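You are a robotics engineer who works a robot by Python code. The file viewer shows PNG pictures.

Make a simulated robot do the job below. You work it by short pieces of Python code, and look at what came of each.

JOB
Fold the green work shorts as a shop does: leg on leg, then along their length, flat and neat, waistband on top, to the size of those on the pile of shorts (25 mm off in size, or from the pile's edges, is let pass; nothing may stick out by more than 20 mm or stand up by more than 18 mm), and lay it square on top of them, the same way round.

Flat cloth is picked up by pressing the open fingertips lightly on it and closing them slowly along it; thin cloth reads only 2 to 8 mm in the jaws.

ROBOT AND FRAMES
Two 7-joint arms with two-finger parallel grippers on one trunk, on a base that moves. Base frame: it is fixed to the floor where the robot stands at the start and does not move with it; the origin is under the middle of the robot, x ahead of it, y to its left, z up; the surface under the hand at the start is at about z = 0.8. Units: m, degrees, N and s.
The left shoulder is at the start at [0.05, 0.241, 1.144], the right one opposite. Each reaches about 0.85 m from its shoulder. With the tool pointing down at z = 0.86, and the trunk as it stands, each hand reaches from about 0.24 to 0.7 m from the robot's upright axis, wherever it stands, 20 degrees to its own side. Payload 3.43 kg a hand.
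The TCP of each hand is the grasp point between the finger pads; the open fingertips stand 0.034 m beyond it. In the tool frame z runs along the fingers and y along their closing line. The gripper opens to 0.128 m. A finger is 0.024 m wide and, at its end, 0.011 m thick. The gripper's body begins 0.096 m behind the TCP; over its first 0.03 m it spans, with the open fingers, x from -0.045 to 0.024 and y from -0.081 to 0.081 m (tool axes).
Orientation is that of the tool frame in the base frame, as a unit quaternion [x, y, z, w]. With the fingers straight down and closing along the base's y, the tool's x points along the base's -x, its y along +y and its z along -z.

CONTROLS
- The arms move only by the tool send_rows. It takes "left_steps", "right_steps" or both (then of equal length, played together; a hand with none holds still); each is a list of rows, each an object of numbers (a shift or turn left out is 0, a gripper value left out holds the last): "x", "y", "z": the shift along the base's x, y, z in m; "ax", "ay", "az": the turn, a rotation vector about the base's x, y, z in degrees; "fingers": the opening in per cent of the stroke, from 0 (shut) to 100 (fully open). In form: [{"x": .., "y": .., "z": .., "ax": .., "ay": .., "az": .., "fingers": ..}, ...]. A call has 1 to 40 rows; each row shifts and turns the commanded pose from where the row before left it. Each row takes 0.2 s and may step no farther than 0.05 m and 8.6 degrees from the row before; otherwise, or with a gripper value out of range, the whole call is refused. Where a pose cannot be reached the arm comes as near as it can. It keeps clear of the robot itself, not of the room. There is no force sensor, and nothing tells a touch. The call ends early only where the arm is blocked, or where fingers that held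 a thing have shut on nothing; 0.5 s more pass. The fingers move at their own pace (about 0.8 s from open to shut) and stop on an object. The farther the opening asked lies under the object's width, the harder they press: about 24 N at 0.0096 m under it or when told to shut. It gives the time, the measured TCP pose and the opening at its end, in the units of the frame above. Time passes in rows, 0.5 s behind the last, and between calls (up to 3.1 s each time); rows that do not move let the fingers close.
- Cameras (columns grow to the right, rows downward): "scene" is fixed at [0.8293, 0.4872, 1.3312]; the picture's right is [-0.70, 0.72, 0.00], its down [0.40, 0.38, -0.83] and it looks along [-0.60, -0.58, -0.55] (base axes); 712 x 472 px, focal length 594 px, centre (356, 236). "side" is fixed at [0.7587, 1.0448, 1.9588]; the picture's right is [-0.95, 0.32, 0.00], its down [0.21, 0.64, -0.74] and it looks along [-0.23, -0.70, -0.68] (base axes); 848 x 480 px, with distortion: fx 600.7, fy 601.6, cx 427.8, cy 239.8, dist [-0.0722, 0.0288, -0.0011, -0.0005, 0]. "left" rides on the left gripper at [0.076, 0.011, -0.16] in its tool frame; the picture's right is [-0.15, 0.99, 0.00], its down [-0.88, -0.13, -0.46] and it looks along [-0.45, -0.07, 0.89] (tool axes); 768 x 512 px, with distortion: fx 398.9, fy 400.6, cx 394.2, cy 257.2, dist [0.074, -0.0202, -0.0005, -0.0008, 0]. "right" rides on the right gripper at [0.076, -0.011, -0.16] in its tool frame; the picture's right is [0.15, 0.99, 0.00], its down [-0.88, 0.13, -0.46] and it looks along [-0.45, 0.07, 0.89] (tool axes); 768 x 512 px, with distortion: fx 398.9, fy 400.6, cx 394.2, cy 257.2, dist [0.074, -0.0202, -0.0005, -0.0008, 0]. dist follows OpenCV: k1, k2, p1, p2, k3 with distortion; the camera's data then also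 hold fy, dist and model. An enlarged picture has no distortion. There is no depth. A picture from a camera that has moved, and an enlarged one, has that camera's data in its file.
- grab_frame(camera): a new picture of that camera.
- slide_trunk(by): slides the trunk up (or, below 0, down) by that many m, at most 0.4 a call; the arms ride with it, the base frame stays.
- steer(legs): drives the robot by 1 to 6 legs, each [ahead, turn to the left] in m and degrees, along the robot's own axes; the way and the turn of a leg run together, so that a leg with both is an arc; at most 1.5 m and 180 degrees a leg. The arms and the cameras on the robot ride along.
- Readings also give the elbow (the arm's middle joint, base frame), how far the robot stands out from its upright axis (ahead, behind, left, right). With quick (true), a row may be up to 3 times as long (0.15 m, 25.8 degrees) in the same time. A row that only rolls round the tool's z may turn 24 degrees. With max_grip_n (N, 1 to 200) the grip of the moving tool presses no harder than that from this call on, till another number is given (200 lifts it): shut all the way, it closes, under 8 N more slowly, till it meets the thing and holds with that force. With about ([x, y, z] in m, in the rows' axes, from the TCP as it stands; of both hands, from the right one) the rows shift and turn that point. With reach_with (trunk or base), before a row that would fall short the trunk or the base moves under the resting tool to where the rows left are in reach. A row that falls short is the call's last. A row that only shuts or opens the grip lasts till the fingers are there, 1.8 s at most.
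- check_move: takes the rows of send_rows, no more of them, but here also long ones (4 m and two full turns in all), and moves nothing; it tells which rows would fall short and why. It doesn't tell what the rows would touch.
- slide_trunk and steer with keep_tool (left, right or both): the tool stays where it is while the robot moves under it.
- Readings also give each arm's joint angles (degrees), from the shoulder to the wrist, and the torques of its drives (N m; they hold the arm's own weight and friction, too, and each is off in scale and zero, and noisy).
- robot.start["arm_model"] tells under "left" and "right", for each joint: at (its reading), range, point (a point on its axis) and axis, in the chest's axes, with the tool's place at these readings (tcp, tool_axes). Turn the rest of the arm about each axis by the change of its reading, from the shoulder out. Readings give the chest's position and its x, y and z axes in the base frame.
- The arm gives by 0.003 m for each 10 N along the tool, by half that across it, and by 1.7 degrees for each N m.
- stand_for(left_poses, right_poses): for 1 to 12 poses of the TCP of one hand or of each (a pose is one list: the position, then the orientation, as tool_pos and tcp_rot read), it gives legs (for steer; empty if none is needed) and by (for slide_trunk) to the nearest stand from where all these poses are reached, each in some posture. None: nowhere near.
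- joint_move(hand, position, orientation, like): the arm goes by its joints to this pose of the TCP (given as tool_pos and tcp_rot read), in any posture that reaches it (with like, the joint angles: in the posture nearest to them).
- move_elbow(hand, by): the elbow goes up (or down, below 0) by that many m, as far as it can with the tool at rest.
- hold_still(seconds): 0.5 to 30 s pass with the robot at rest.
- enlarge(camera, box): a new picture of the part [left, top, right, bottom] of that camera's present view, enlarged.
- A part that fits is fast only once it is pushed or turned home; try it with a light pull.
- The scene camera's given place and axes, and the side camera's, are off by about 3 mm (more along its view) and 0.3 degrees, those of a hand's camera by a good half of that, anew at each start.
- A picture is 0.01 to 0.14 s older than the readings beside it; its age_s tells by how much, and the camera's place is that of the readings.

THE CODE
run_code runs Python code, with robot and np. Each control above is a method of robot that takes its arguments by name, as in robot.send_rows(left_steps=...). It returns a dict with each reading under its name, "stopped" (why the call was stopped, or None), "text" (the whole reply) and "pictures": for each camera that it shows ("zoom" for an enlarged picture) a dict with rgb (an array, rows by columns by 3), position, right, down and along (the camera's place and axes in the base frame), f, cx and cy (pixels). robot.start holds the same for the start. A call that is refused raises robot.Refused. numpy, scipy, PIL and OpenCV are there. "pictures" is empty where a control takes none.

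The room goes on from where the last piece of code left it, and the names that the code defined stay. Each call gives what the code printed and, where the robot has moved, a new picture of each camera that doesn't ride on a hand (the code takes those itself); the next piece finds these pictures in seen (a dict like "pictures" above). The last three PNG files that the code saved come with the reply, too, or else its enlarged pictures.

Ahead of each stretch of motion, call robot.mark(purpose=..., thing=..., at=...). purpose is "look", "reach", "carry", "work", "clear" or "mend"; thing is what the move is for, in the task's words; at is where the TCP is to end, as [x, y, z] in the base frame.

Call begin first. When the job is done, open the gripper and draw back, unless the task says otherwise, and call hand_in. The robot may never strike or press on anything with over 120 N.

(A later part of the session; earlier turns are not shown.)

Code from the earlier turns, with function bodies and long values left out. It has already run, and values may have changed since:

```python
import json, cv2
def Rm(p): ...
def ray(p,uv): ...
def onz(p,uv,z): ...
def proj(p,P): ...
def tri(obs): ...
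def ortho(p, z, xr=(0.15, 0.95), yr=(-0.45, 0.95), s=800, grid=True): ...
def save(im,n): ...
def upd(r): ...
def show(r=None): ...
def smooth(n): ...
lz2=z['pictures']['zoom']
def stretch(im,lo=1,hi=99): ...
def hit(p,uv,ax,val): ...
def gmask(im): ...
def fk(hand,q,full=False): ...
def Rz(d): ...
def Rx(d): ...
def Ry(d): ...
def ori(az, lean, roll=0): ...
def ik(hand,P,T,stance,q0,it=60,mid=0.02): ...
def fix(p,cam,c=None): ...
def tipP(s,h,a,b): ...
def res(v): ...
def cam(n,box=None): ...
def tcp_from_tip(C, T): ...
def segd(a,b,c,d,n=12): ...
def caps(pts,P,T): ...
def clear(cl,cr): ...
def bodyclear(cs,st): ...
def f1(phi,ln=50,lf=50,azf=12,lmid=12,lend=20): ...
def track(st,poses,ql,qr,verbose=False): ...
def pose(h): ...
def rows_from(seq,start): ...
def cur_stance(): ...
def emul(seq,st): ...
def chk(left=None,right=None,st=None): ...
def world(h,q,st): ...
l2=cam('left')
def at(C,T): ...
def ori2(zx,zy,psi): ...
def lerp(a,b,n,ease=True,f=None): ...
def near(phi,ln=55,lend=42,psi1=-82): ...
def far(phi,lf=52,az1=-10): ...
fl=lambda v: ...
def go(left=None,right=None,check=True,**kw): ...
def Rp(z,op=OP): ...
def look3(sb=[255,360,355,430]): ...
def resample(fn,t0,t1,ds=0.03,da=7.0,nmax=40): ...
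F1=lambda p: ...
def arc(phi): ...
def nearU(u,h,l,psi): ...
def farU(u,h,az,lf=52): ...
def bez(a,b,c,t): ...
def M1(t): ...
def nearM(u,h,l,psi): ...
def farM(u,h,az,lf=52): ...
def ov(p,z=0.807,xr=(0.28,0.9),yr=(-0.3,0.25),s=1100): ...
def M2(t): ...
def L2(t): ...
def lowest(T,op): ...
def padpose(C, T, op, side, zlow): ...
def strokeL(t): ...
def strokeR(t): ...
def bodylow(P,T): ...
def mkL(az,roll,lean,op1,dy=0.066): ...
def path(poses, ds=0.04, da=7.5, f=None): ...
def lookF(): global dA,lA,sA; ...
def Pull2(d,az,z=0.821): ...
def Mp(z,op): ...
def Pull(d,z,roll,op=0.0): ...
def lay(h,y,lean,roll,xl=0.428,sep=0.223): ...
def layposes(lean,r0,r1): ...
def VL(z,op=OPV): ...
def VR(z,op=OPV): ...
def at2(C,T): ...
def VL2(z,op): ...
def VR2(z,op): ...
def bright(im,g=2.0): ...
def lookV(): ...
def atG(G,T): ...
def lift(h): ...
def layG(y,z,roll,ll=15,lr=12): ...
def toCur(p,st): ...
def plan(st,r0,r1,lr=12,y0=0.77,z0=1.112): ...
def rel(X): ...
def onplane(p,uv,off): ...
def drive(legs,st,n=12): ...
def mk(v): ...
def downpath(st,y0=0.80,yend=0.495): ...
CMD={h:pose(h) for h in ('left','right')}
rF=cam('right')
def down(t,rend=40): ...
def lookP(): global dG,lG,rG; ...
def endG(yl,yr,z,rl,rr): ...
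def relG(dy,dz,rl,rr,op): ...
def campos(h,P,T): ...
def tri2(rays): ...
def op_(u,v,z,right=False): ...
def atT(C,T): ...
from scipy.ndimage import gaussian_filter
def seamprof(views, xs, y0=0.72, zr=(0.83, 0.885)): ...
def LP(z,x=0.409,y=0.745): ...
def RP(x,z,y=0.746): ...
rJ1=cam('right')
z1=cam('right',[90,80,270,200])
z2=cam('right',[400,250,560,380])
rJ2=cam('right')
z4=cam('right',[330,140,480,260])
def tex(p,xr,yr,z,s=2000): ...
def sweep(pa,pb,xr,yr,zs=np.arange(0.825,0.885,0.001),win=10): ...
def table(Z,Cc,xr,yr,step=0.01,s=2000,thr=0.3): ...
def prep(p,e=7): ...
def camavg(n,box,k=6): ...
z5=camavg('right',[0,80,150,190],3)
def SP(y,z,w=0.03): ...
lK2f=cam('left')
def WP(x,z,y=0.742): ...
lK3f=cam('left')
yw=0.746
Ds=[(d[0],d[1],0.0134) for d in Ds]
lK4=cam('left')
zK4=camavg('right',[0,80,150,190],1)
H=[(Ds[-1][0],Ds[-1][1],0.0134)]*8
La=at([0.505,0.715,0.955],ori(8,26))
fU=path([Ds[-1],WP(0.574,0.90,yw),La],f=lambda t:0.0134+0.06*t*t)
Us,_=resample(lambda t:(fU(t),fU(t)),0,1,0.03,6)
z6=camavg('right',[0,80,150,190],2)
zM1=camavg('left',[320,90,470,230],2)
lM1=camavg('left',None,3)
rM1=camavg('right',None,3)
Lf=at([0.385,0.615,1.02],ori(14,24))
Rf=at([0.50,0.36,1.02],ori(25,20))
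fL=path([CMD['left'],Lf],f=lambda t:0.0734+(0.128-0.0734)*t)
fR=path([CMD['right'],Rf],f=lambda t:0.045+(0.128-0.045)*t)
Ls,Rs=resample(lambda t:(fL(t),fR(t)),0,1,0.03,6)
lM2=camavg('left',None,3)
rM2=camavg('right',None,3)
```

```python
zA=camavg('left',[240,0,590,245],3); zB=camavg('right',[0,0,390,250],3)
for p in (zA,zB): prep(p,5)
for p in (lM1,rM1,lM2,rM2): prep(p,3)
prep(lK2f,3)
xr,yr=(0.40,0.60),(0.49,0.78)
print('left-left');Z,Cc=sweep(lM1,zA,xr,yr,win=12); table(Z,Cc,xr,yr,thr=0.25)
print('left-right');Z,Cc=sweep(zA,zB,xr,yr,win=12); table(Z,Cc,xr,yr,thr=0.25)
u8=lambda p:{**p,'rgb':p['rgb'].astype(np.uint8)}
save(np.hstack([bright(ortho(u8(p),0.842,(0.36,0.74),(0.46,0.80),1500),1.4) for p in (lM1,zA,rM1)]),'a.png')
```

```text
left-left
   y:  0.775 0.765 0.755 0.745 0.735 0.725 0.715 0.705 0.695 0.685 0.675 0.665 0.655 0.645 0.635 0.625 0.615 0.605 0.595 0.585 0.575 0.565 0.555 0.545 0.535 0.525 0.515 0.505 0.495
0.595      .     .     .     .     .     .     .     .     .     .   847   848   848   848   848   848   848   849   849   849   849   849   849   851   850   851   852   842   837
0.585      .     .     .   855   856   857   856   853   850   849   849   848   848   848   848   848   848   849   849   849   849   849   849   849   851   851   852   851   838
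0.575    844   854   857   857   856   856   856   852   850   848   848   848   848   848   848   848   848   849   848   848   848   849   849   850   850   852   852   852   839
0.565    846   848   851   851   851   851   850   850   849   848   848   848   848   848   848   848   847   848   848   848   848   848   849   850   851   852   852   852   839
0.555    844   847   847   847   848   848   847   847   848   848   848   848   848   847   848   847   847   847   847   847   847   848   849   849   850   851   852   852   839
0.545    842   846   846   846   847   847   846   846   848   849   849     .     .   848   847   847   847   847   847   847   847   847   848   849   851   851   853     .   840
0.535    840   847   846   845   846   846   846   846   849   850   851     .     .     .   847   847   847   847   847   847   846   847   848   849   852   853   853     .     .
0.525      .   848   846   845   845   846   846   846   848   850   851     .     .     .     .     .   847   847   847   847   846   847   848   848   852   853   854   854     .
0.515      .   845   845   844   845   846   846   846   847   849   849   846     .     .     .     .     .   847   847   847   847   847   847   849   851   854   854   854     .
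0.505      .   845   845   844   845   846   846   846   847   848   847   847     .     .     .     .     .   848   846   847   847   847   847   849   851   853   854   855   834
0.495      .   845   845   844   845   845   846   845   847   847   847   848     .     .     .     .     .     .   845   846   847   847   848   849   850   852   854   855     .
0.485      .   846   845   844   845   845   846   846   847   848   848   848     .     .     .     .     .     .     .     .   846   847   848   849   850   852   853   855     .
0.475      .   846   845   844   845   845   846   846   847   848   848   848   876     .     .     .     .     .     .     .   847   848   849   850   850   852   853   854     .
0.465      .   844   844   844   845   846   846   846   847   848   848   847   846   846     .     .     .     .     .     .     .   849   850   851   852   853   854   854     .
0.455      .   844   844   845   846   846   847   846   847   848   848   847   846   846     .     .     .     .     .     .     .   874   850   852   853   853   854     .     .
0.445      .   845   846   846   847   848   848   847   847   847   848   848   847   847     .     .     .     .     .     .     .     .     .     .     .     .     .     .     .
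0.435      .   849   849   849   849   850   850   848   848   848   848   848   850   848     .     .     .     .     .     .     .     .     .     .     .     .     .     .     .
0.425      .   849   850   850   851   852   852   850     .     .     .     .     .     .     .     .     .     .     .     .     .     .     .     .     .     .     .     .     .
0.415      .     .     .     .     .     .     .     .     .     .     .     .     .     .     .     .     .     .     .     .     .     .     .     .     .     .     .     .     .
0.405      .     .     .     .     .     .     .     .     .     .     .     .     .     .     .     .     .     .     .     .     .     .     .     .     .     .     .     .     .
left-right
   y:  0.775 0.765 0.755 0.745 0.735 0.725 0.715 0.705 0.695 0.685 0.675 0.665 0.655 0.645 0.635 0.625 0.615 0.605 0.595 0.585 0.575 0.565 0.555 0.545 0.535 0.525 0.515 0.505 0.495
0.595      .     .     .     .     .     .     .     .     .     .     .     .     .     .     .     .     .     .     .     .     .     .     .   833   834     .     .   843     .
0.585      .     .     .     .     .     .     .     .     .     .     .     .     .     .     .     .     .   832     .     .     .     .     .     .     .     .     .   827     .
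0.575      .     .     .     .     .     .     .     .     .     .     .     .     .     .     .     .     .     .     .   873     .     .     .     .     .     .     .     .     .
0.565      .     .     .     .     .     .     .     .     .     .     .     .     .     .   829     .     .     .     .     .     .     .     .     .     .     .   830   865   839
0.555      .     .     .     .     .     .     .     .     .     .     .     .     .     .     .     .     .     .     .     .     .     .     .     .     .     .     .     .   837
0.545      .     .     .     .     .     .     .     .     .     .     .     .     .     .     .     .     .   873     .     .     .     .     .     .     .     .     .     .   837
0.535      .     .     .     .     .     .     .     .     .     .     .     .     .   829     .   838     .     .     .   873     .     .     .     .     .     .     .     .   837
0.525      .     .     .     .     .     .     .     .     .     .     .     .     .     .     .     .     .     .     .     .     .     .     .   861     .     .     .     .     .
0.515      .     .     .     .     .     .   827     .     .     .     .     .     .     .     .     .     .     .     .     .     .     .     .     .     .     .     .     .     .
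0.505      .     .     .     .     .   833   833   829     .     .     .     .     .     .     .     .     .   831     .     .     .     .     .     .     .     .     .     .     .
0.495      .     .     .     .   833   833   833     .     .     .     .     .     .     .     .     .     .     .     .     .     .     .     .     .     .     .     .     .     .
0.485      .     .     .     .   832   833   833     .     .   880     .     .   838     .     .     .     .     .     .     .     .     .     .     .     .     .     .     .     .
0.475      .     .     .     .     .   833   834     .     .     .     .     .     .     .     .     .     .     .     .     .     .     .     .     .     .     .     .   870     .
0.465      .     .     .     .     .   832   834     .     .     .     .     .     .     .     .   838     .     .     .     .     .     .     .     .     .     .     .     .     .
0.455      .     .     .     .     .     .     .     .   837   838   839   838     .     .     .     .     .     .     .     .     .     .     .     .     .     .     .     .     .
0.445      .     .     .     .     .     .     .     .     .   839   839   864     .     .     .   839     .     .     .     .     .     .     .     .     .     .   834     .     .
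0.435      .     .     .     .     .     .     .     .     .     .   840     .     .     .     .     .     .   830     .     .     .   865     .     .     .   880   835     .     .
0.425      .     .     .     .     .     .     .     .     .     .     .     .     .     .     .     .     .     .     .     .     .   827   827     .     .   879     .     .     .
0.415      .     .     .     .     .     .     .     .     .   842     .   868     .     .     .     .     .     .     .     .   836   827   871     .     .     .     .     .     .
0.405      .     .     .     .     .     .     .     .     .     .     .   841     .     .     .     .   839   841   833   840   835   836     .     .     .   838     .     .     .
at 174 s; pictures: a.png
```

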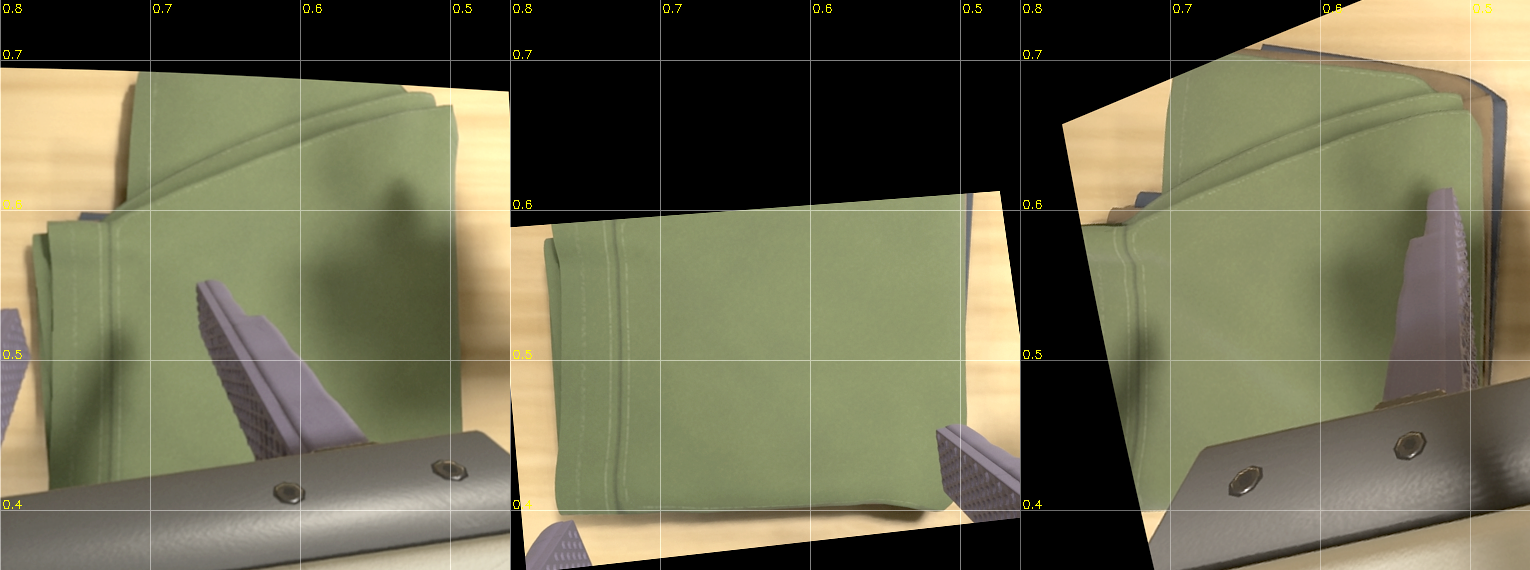

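```python
pics={k:v for k,v in globals().items() if isinstance(v,dict) and 'rgb' in v and 'position' in v}
for k,v in pics.items():
    P=np.array(v['position'])
    uv=proj(v,np.array([[0.68,0.68,0.83]]))[0]; H,W=v['rgb'].shape[:2]
    if 0<uv[0]<W and 0<uv[1]<H and (np.array([0.68,0.68,0.83])-P)@np.array(v['along'])>0: print(k,P.round(3),uv.round(0),v['rgb'][int(uv[1]),int(uv[0])])
save(np.hstack([bright(ortho(u8(p),z,(0.56,0.76),(0.58,0.80),2500),1.4) for p,z in ((rJ1,0.832),(rJ2,0.832),(lK3f,0.832))]),'a.png')
```

```text
r [0.583 0.643 1.113] [483. 322.] [72 76 47]
l1 [0.339 0.516 1.303] [544. 300.] [93 76 51]
lz2 [0.339 0.516 1.303] [634. 333.] [92 74 50]
l2 [0.346 0.566 1.302] [471. 314.] [92 74 51]
rz [0.408 0.086 1.101] [610.  90.] [151 114  69]
l1f [0.339 0.514 1.302] [547. 300.] [91 74 50]
lzf [0.339 0.514 1.302] [433. 456.] [85 69 47]
lE [0.617 0.016 1.243] [377. 377.] [19 18 13]
rF [0.699 0.649 1.258] [698. 266.] [105  81  53]
rG [0.7   0.407 1.118] [244. 153.] [84 88 57]
rH0 [0.7   0.407 1.118] [244. 153.] [84 88 57]
rH1 [0.518 0.673 1.086] [599. 358.] [80 86 53]
rH2 [0.583 0.643 1.113] [483. 322.] [80 84 53]
rH3 [0.583 0.643 1.113] [483. 322.] [66 70 42]
rJ1 [0.642 0.61  1.128] [347. 128.] [91 96 60]
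rJ2 [0.65  0.534 1.118] [182.  91.] [79 83 53]
rJ3 [0.624 0.495 1.161] [161.  31.] [78 83 52]
lK3f [0.573 0.733 1.097] [498.  59.] [77 82 52]
lK4 [0.581 0.737 1.048] [525.  32.] [73 79 50]
lM1 [0.502 0.705 1.166] [456.  24.] [74.3333 80.6667 51.    ]
rM1 [0.625 0.495 1.161] [160.  31.] [85.3333 90.     57.    ]
at 174 s; pictures: a.png
```

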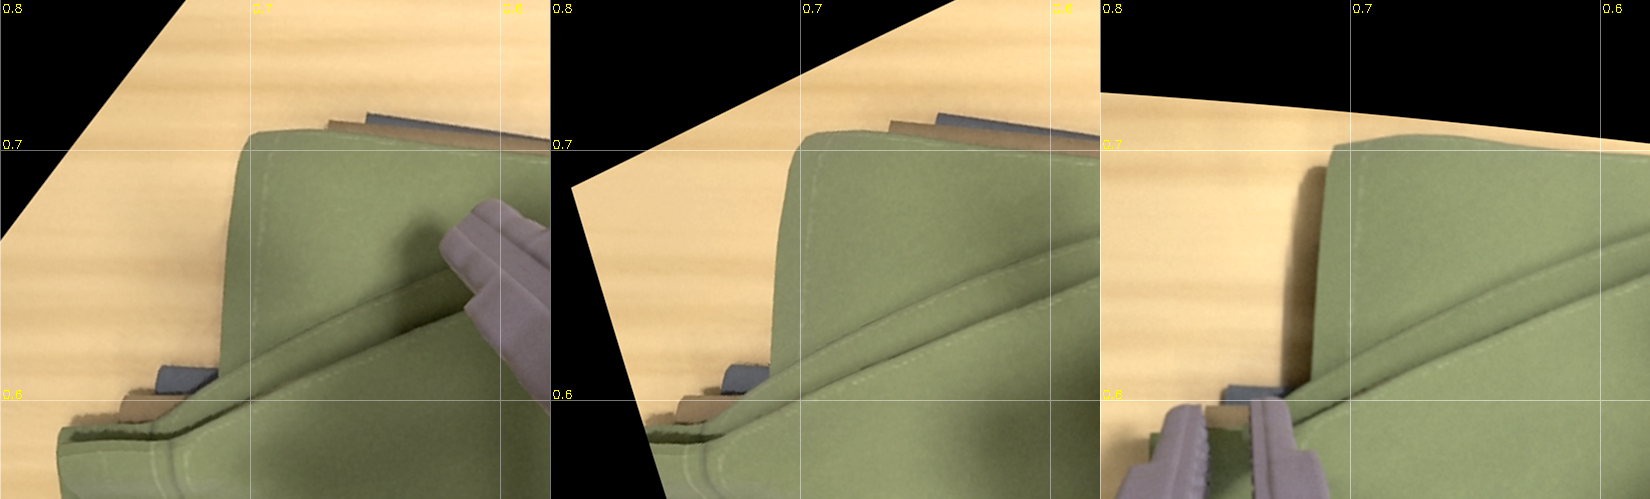

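```python
A=[bright(ortho(u8(p),0.832,(0.36,0.76),(0.45,0.81),1400),1.5) for p in (l2,rF,lM1)]
save(np.hstack(A),'a.png')
save(bright(lz2['rgb'],1.5),'b.png')
```

```text
at 174 s; pictures: a.png, b.png
```

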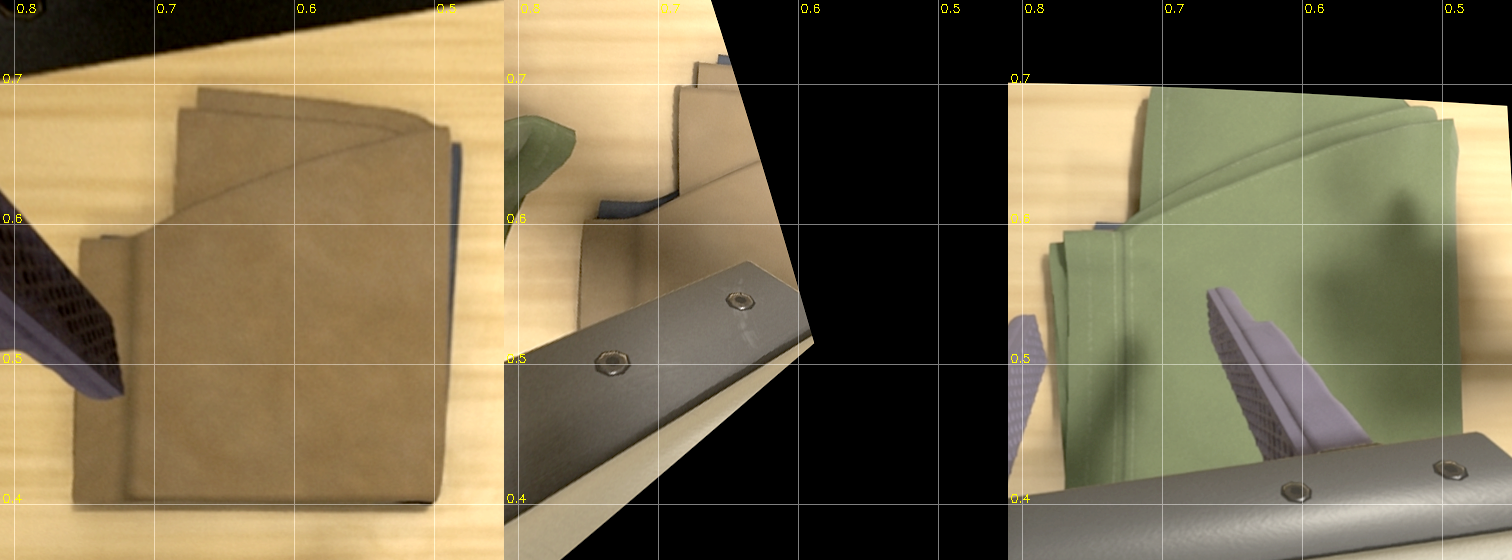

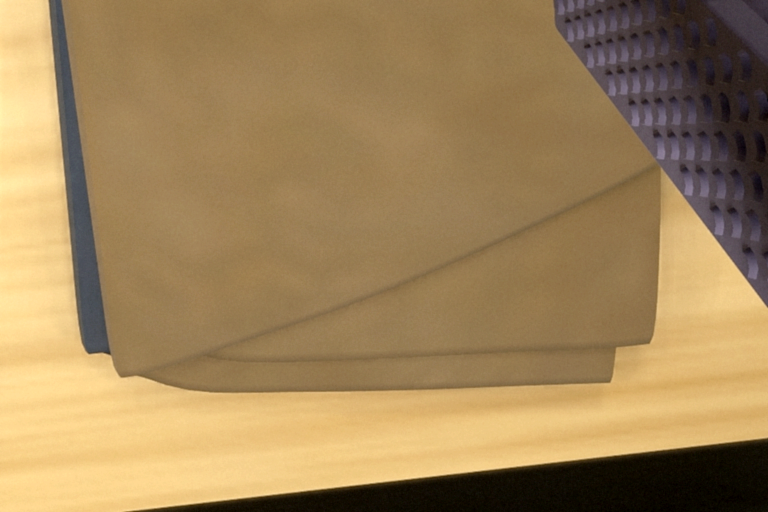

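```python
zC=camavg('left',[235,0,325,60],2); zD=camavg('left',[235,170,325,230],2)
save(bright(u8(zM1)['rgb'],1.5),'a.png'); save(np.vstack([bright(u8(zC)['rgb'],1.5),bright(u8(zD)['rgb'],1.5)]),'b.png')
print('brown',tri([(z1,(440,167)),(z5,(180,111))]), 'brown2',tri([(z1,(418,170)),(z5,(160,122))]))
print('blue',tri([(z1,(557,190)),(z5,(318,86))]), 'blue2',tri([(z1,(535,193)),(z5,(298,97))]))
for z in (0.83,0.835,0.84): print('green low',z,onz(z1,(273,96),z),onz(z1,(250,100),z))
save(bright(ortho(u8(rF),0.828,(0.50,0.73),(0.65,0.80),4000),1.5),'c.png')
```

```text
brown (array([0.6002, 0.756 , 0.8185]), [0.0001, 0.0001]) brown2 (array([0.5975, 0.7568, 0.821 ]), [0.0001, 0.0001])
blue (array([0.6113, 0.7473, 0.8028]), [0.0002, 0.0002]) blue2 (array([0.6083, 0.7482, 0.8054]), [0.0, 0.0])
green low 0.83 [0.5889 0.776  0.83  ] [0.5857 0.7779 0.83  ]
green low 0.835 [0.5898 0.7732 0.835 ] [0.5866 0.775  0.835 ]
green low 0.84 [0.5907 0.7705 0.84  ] [0.5876 0.7722 0.84  ]
at 174 s; pictures: a.png, b.png, c.png
```

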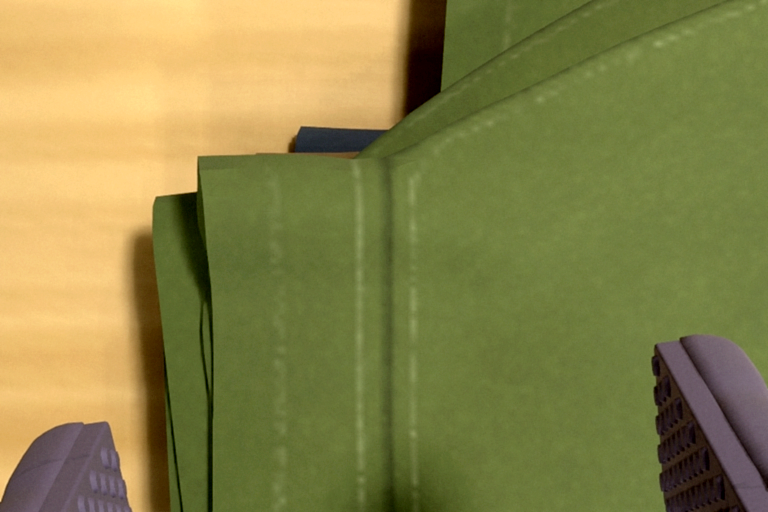

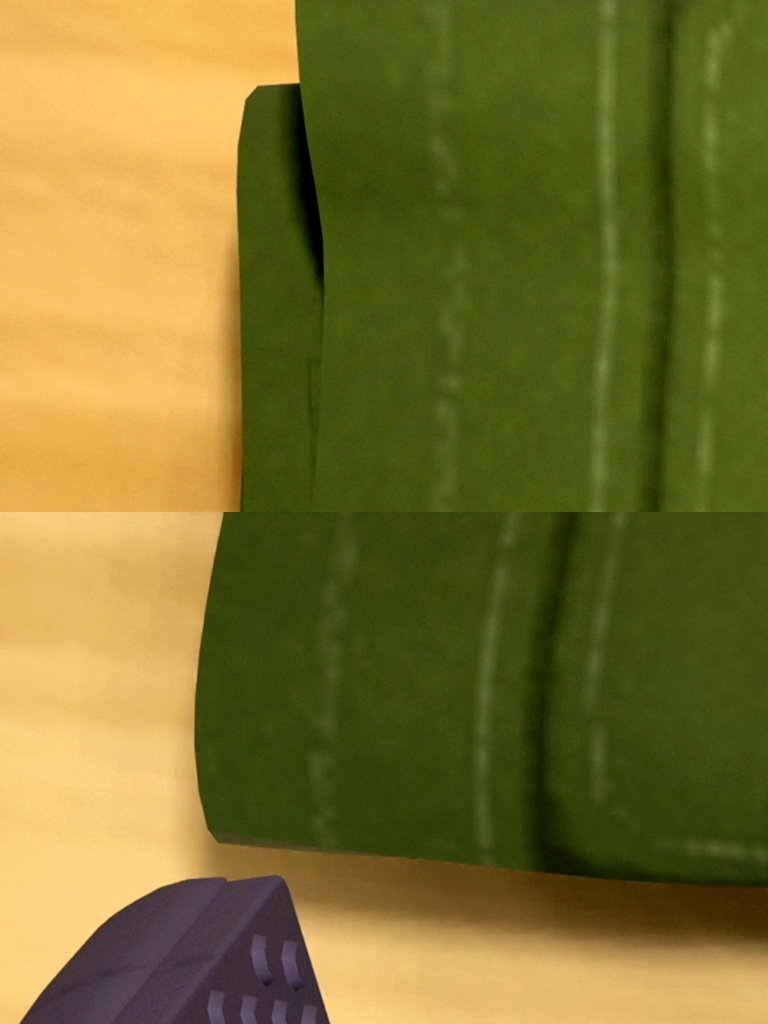

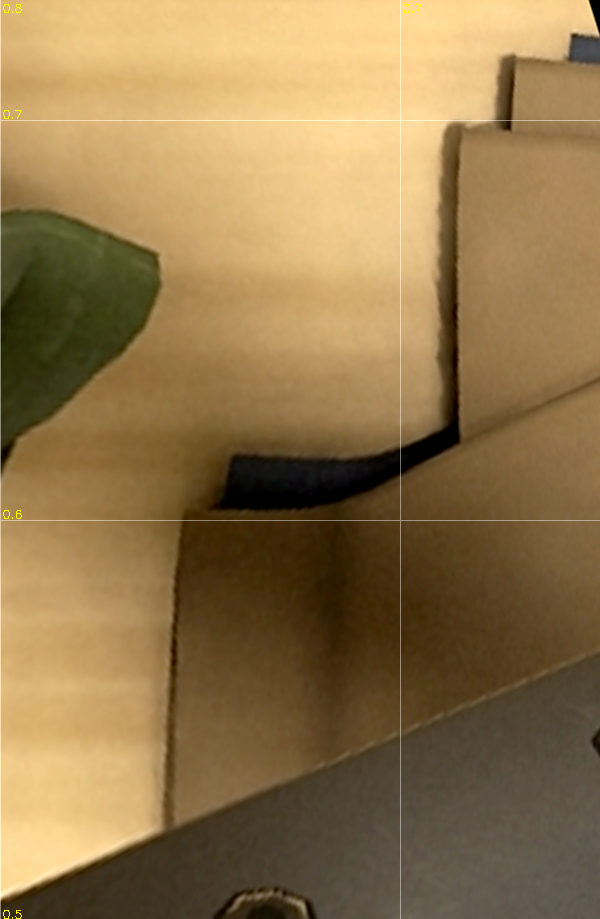

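```python
print('green low corner',tri([(zM1,(157,198)),(zC,(259,87))]))
for z in (0.835,0.84,0.845): print(' green widest',z,onz(zM1,(153,230),z),onz(zC,(237,170),z))
for z in (0.82,0.825): print(' brown corner',z,onz(zM1,(257,153),z))
for z in (0.805,0.81): print(' blue corner',z,onz(zM1,(301,127),z))
print(' green spine corner',onz(zD,(196,730-512),0.847))
for z in (0.825,0.832):
    o=ortho(u8(l2),z,(0.38,0.62),(0.74,0.78),4000,grid=False).astype(float).sum(2)
    for x in (0.41,0.45,0.54,0.58):
        row=gaussian_filter(o[int((0.62-x)*4000)],2); print(z,x,round(0.78-np.argmin(np.diff(row))/4000,4),end=' | ')
    print()
```

```text
green low corner (array([0.5858, 0.7799, 0.8325]), [0.0002, 0.0002])
 green widest 0.835 [0.5782 0.78   0.835 ] [0.5752 0.7807 0.835 ]
 green widest 0.84 [0.5771 0.7789 0.84  ] [0.5729 0.7785 0.84  ]
 green widest 0.845 [0.576  0.7778 0.845 ] [0.5705 0.7763 0.845 ]
 brown corner 0.82 [0.5993 0.7589 0.82  ]
 brown corner 0.825 [0.5979 0.7581 0.825 ]
 blue corner 0.805 [0.6097 0.7505 0.805 ]
 blue corner 0.81 [0.6082 0.7499 0.81  ]
 green spine corner [0.4089 0.7678 0.847 ]
0.825 0.41 0.762 | 0.825 0.45 0.761 | 0.825 0.54 0.7662 | 0.825 0.58 0.7572 | 
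0.832 0.41 0.7592 | 0.832 0.45 0.7582 | 0.832 0.54 0.769 | 0.832 0.58 0.7542 |
at 174 s; pictures: none, as the robot has not moved
```

```python
TD=ori(11,9)
def DP(x,y,z): return at([x,y,z],TD)+(0.0,)
fR=path([CMD['right'],at([0.62,0.48,0.97],ori(15,12)),DP(0.668,0.529,0.92),DP(0.670,0.530,0.872)],f=lambda t:max(0,0.128*(1-1.4*t)))
Rs,_=resample(lambda t:(fR(t),fR(t)),0,1,0.04,6)
print(len(Rs),chk(None,list(Rs)+[DP(0.670,0.530,0.837),DP(0.673,0.515,0.837)]))
zC0=camavg('left',[235,0,325,60],1)
robot.mark(purpose='mend',thing='green work shorts (lower leg sticks out)',at=[float(v) for v in Rs[-1][0]])
go(right=Rs)
rN=cam('right'); zN=cam('right',[320,130,480,250]); sN=cam('side',[355,440,425,480])
save(bright(rN['rgb'],1.3),'a.png'); save(bright(sN['rgb'],1.5),'b.png')
def mark_on(p,z=0.85,xr=(0.62,0.72),yr=(0.47,0.58),s=4000):
    im=bright(ortho(u8(p),z,xr,yr,s),1.5).copy(); P,T=pose('right')
    pts=[P+T@np.array([a,b,0.034]) for a,b in ((-.012,-.011),(-.012,.011),(.012,.011),(.012,-.011))]
    cv2.polylines(im,[np.array([[(yr[1]-q[1])*s,(xr[1]-q[0])*s] for q in pts]).astype(np.int32)],True,(255,0,0),1); return im
save(np.hstack([mark_on(p) for p in (z2,rM1,rN)]),'c.png')
```

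```text
10 every row is in reach
right err mm [ 0.1 -0.   0.1] deg [-0.07  0.12 -0.06] tip [0.67   0.5299 0.8722] w 0.0 q [95.5, 21.8, -102.8, 55.9, 92.4, -79.7, -118.6] tau [17.01, 0.65, 5.26, -1.77, -0.16, 0.17, 0.08]
t 176.0
at 176 s; pictures: scene, side, a.png, b.png, c.png
```

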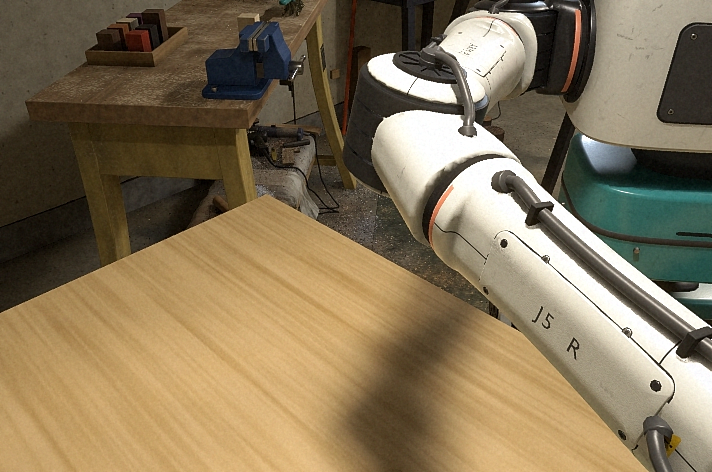

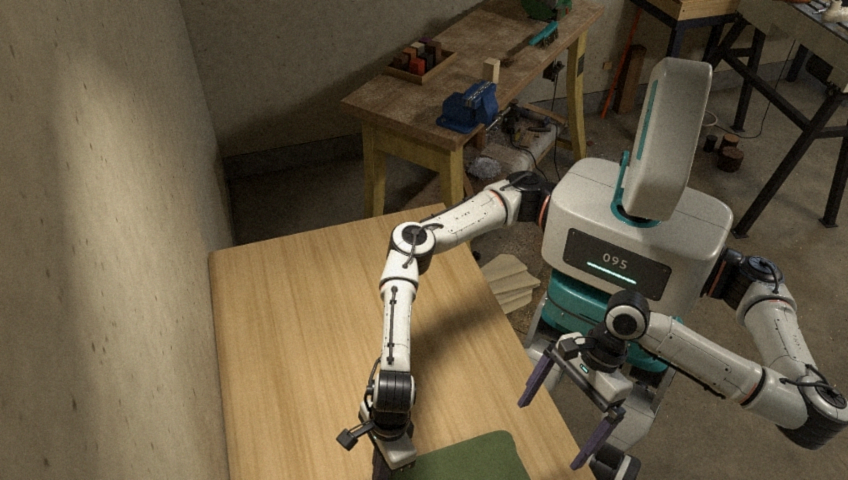

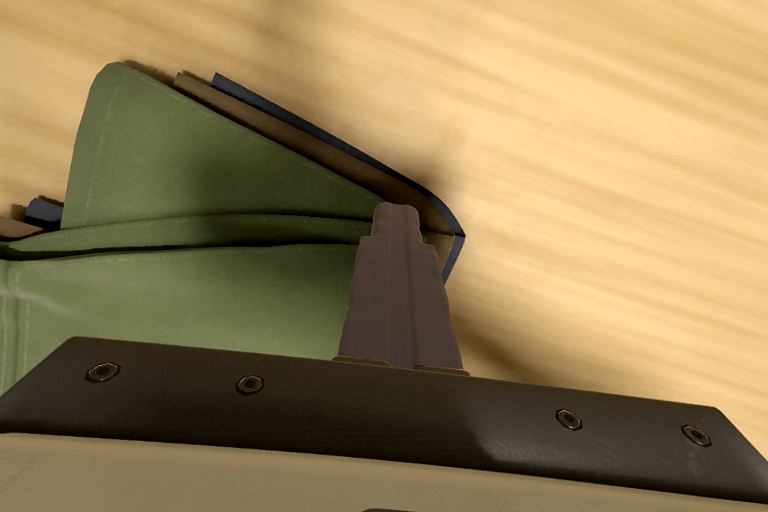

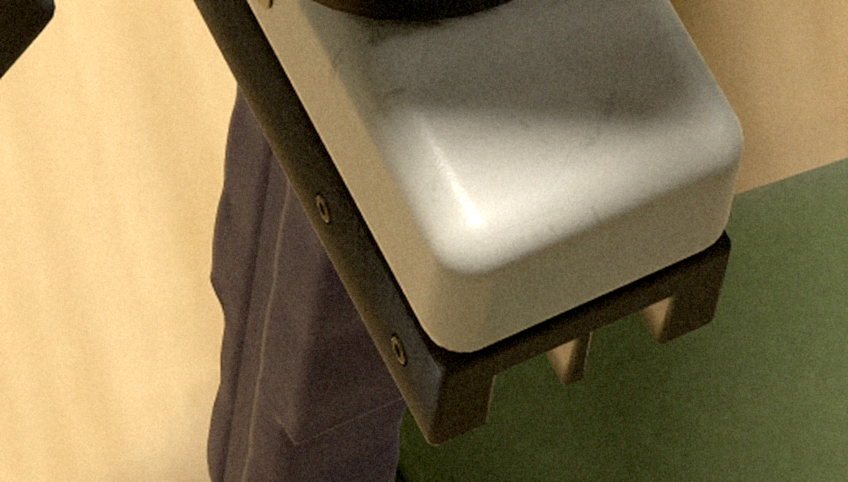

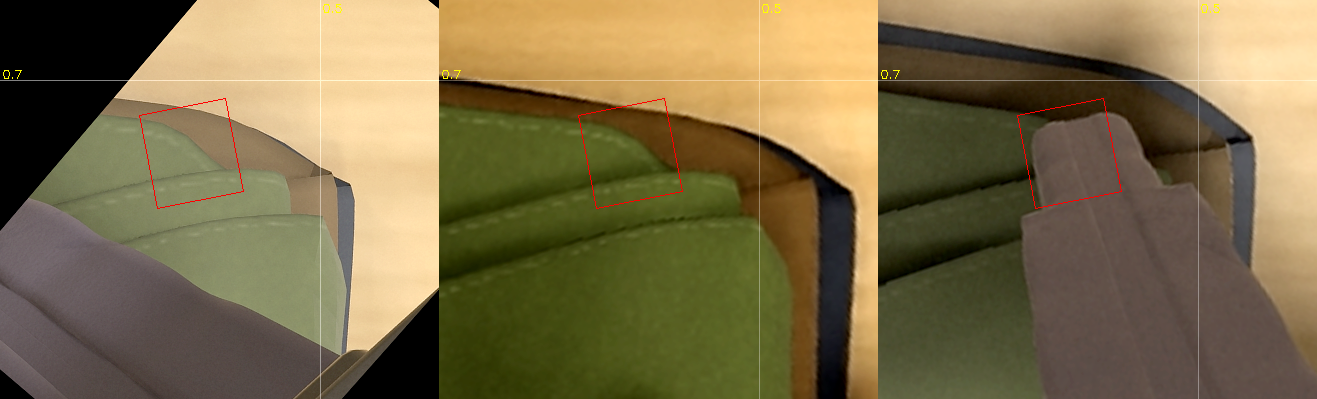

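```python
S=[DP(0.669,0.531,z) for z in (0.860,0.850,0.843,0.839,0.8375)]+[DP(0.669+0.002*t,0.531-0.010*t,0.8375) for t in (0.1,0.3,0.5,0.7,0.9,1.0)]
robot.mark(purpose='mend',thing='green work shorts (draw the lower leg back)',at=[float(v) for v in S[-1][0]])
go(right=S)
zC1=camavg('left',[235,0,325,60],1); rN1=cam('right')
save(np.vstack([bright(u8(q)['rgb'],1.5) for q in (zC0,zC1)]),'a.png'); save(bright(rN1['rgb'],1.3),'b.png')
save(np.hstack([bright(ortho(p,0.84,(0.56,0.74),(0.47,0.76),2400),1.5) for p in (rN,rN1)]),'c.png')
```

```text
right err mm [0.5 0.4 0.9] deg [ 0.06  0.01 -0.05] tip [0.6715 0.5214 0.8384] w 0.0 q [92.8, 23.2, -104.6, 57.7, 91.4, -75.7, -117.8] tau [16.09, 0.9, 4.97, -1.9, -0.04, -0.17, 0.08]
t 178.5
at 178 s; pictures: scene, side, a.png, b.png, c.png
```

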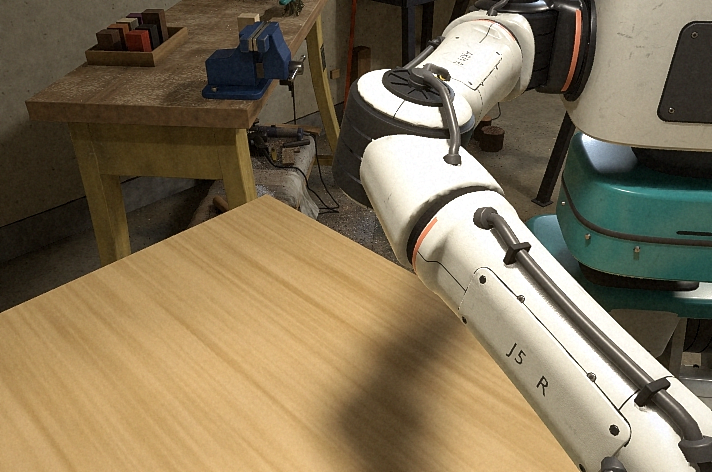

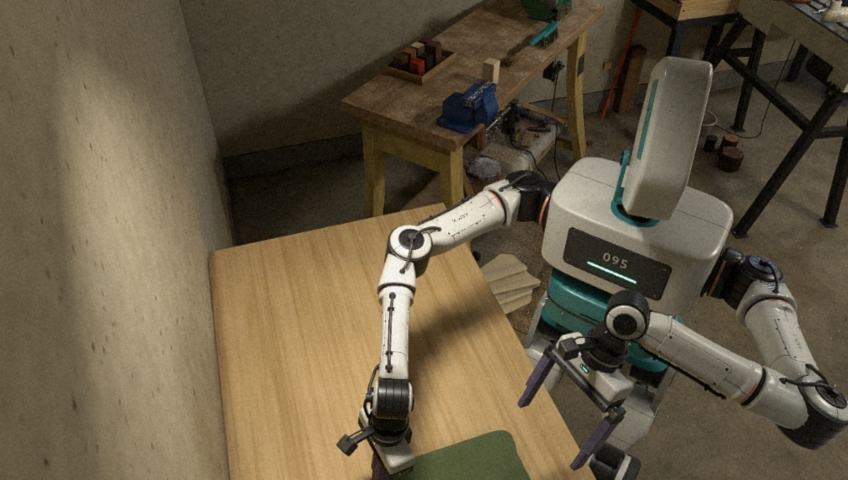

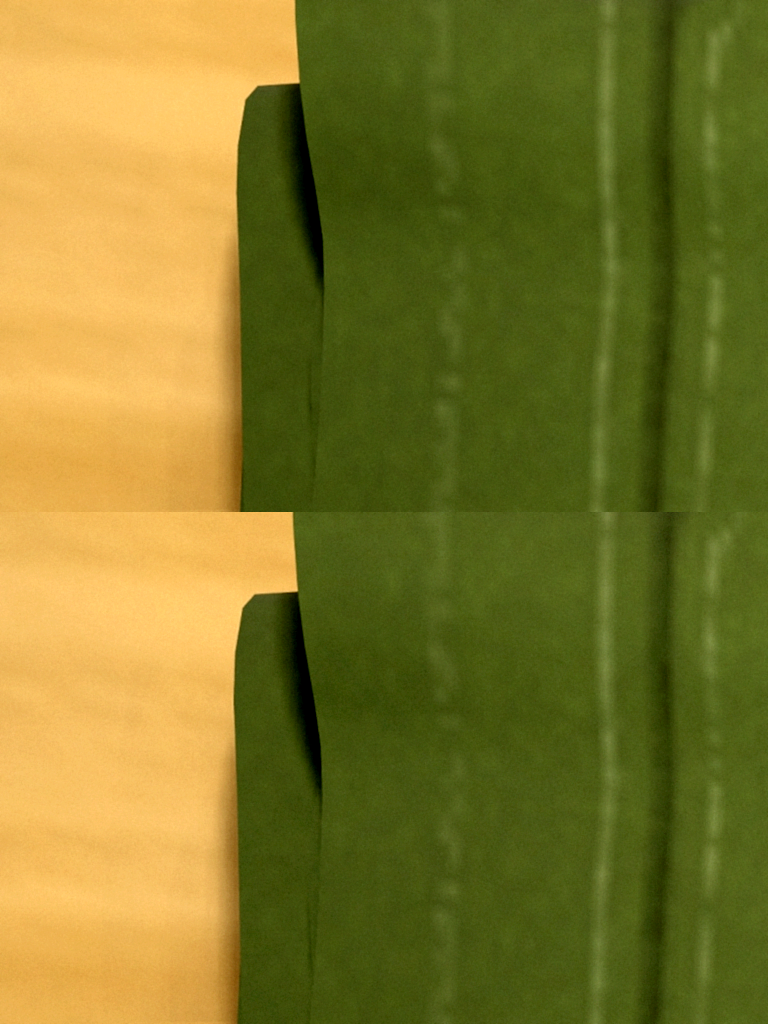

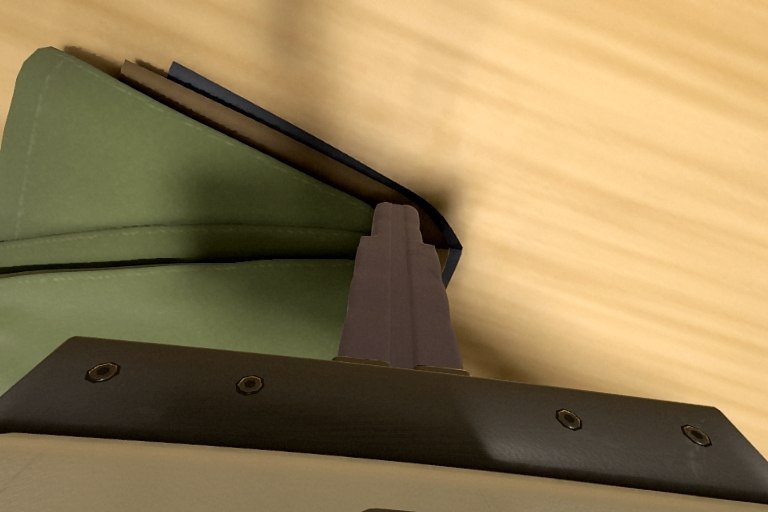

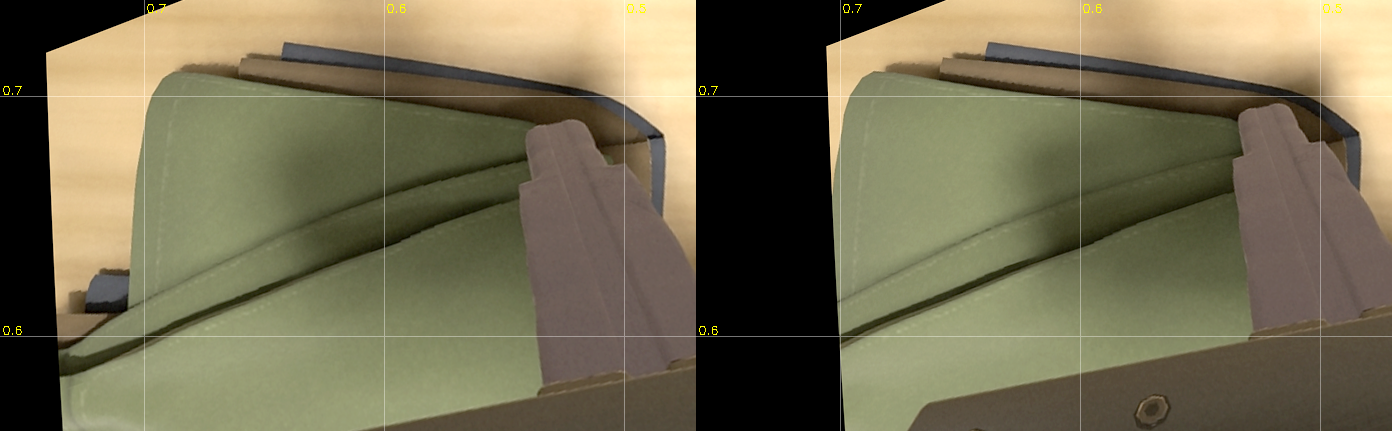

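```python
zN1=cam('right',[280,160,480,300]); sN1=cam('side',[355,440,425,480])
save(bright(zN1['rgb'],2.0),'a.png')
save(np.hstack([bright(ortho(u8(p),0.845,(0.62,0.71),(0.48,0.60),5000),2.0) for p in (z4,zN1)]),'b.png')
save(bright(sN1['rgb'],1.6),'c.png')
```

```text
at 178 s; pictures: a.png, b.png, c.png
```

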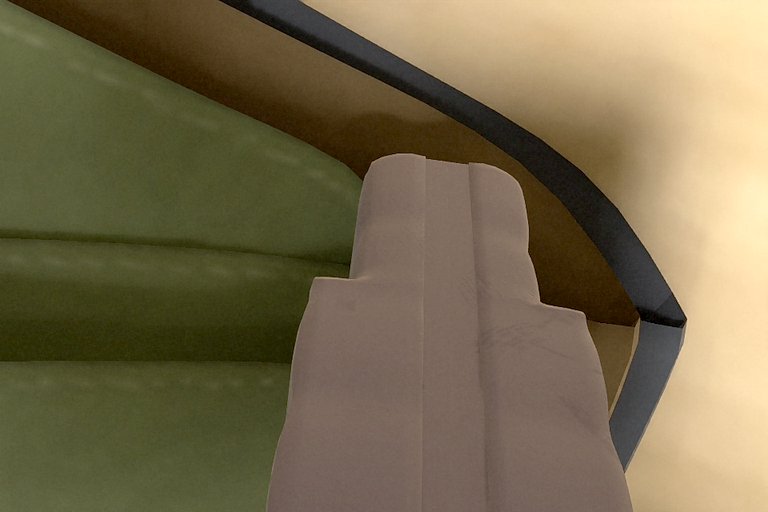

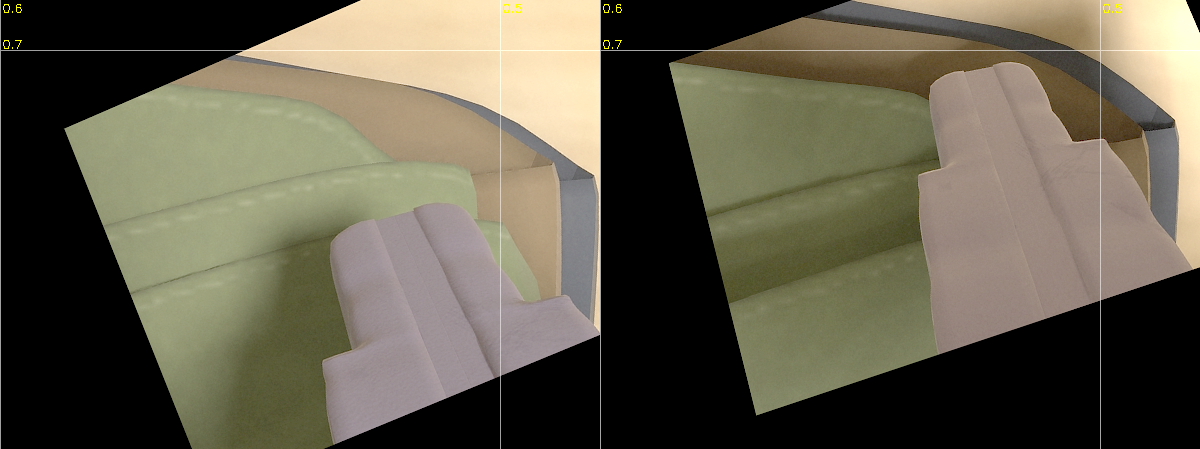

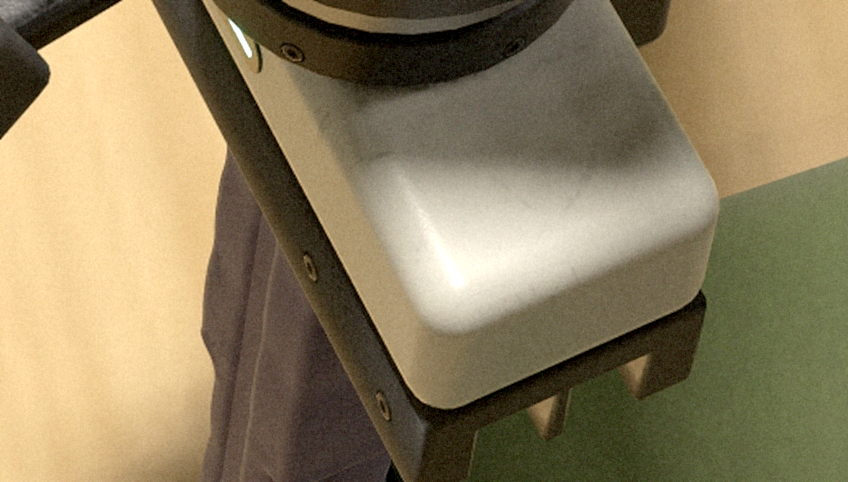

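```python
S=[DP(0.671,0.521,z) for z in (0.8355,0.834,0.834)]+[DP(0.671+0.0015*t,0.521-0.009*t,0.834) for t in (0.1,0.3,0.5,0.7,0.9,1.0)]
go(right=S)
zC2=camavg('left',[235,0,325,60],1); rN2=cam('right'); zN2=cam('right',[280,160,480,300])
save(np.vstack([bright(u8(q)['rgb'],1.5) for q in (zC1,zC2)]),'a.png')
save(np.hstack([bright(ortho(u8(p),0.845,(0.62,0.71),(0.48,0.60),5000),2.0) for p in (zN1,zN2)]),'b.png')
save(np.hstack([bright(ortho(p,0.84,(0.56,0.74),(0.47,0.76),2400),1.5) for p in (rN1,rN2)]),'c.png')
```

```text
right err mm [0.1 1.8 2.4] deg [ 0.41 -0.07 -0.03] tip [0.6726 0.514  0.8364] w 0.0 q [92.8, 25.0, -104.5, 59.8, 90.9, -75.2, -117.4] tau [14.72, 1.38, 4.17, -1.91, -0.11, -0.54, 0.06]
t 180.4
at 180 s; pictures: scene, side, a.png, b.png, c.png
```

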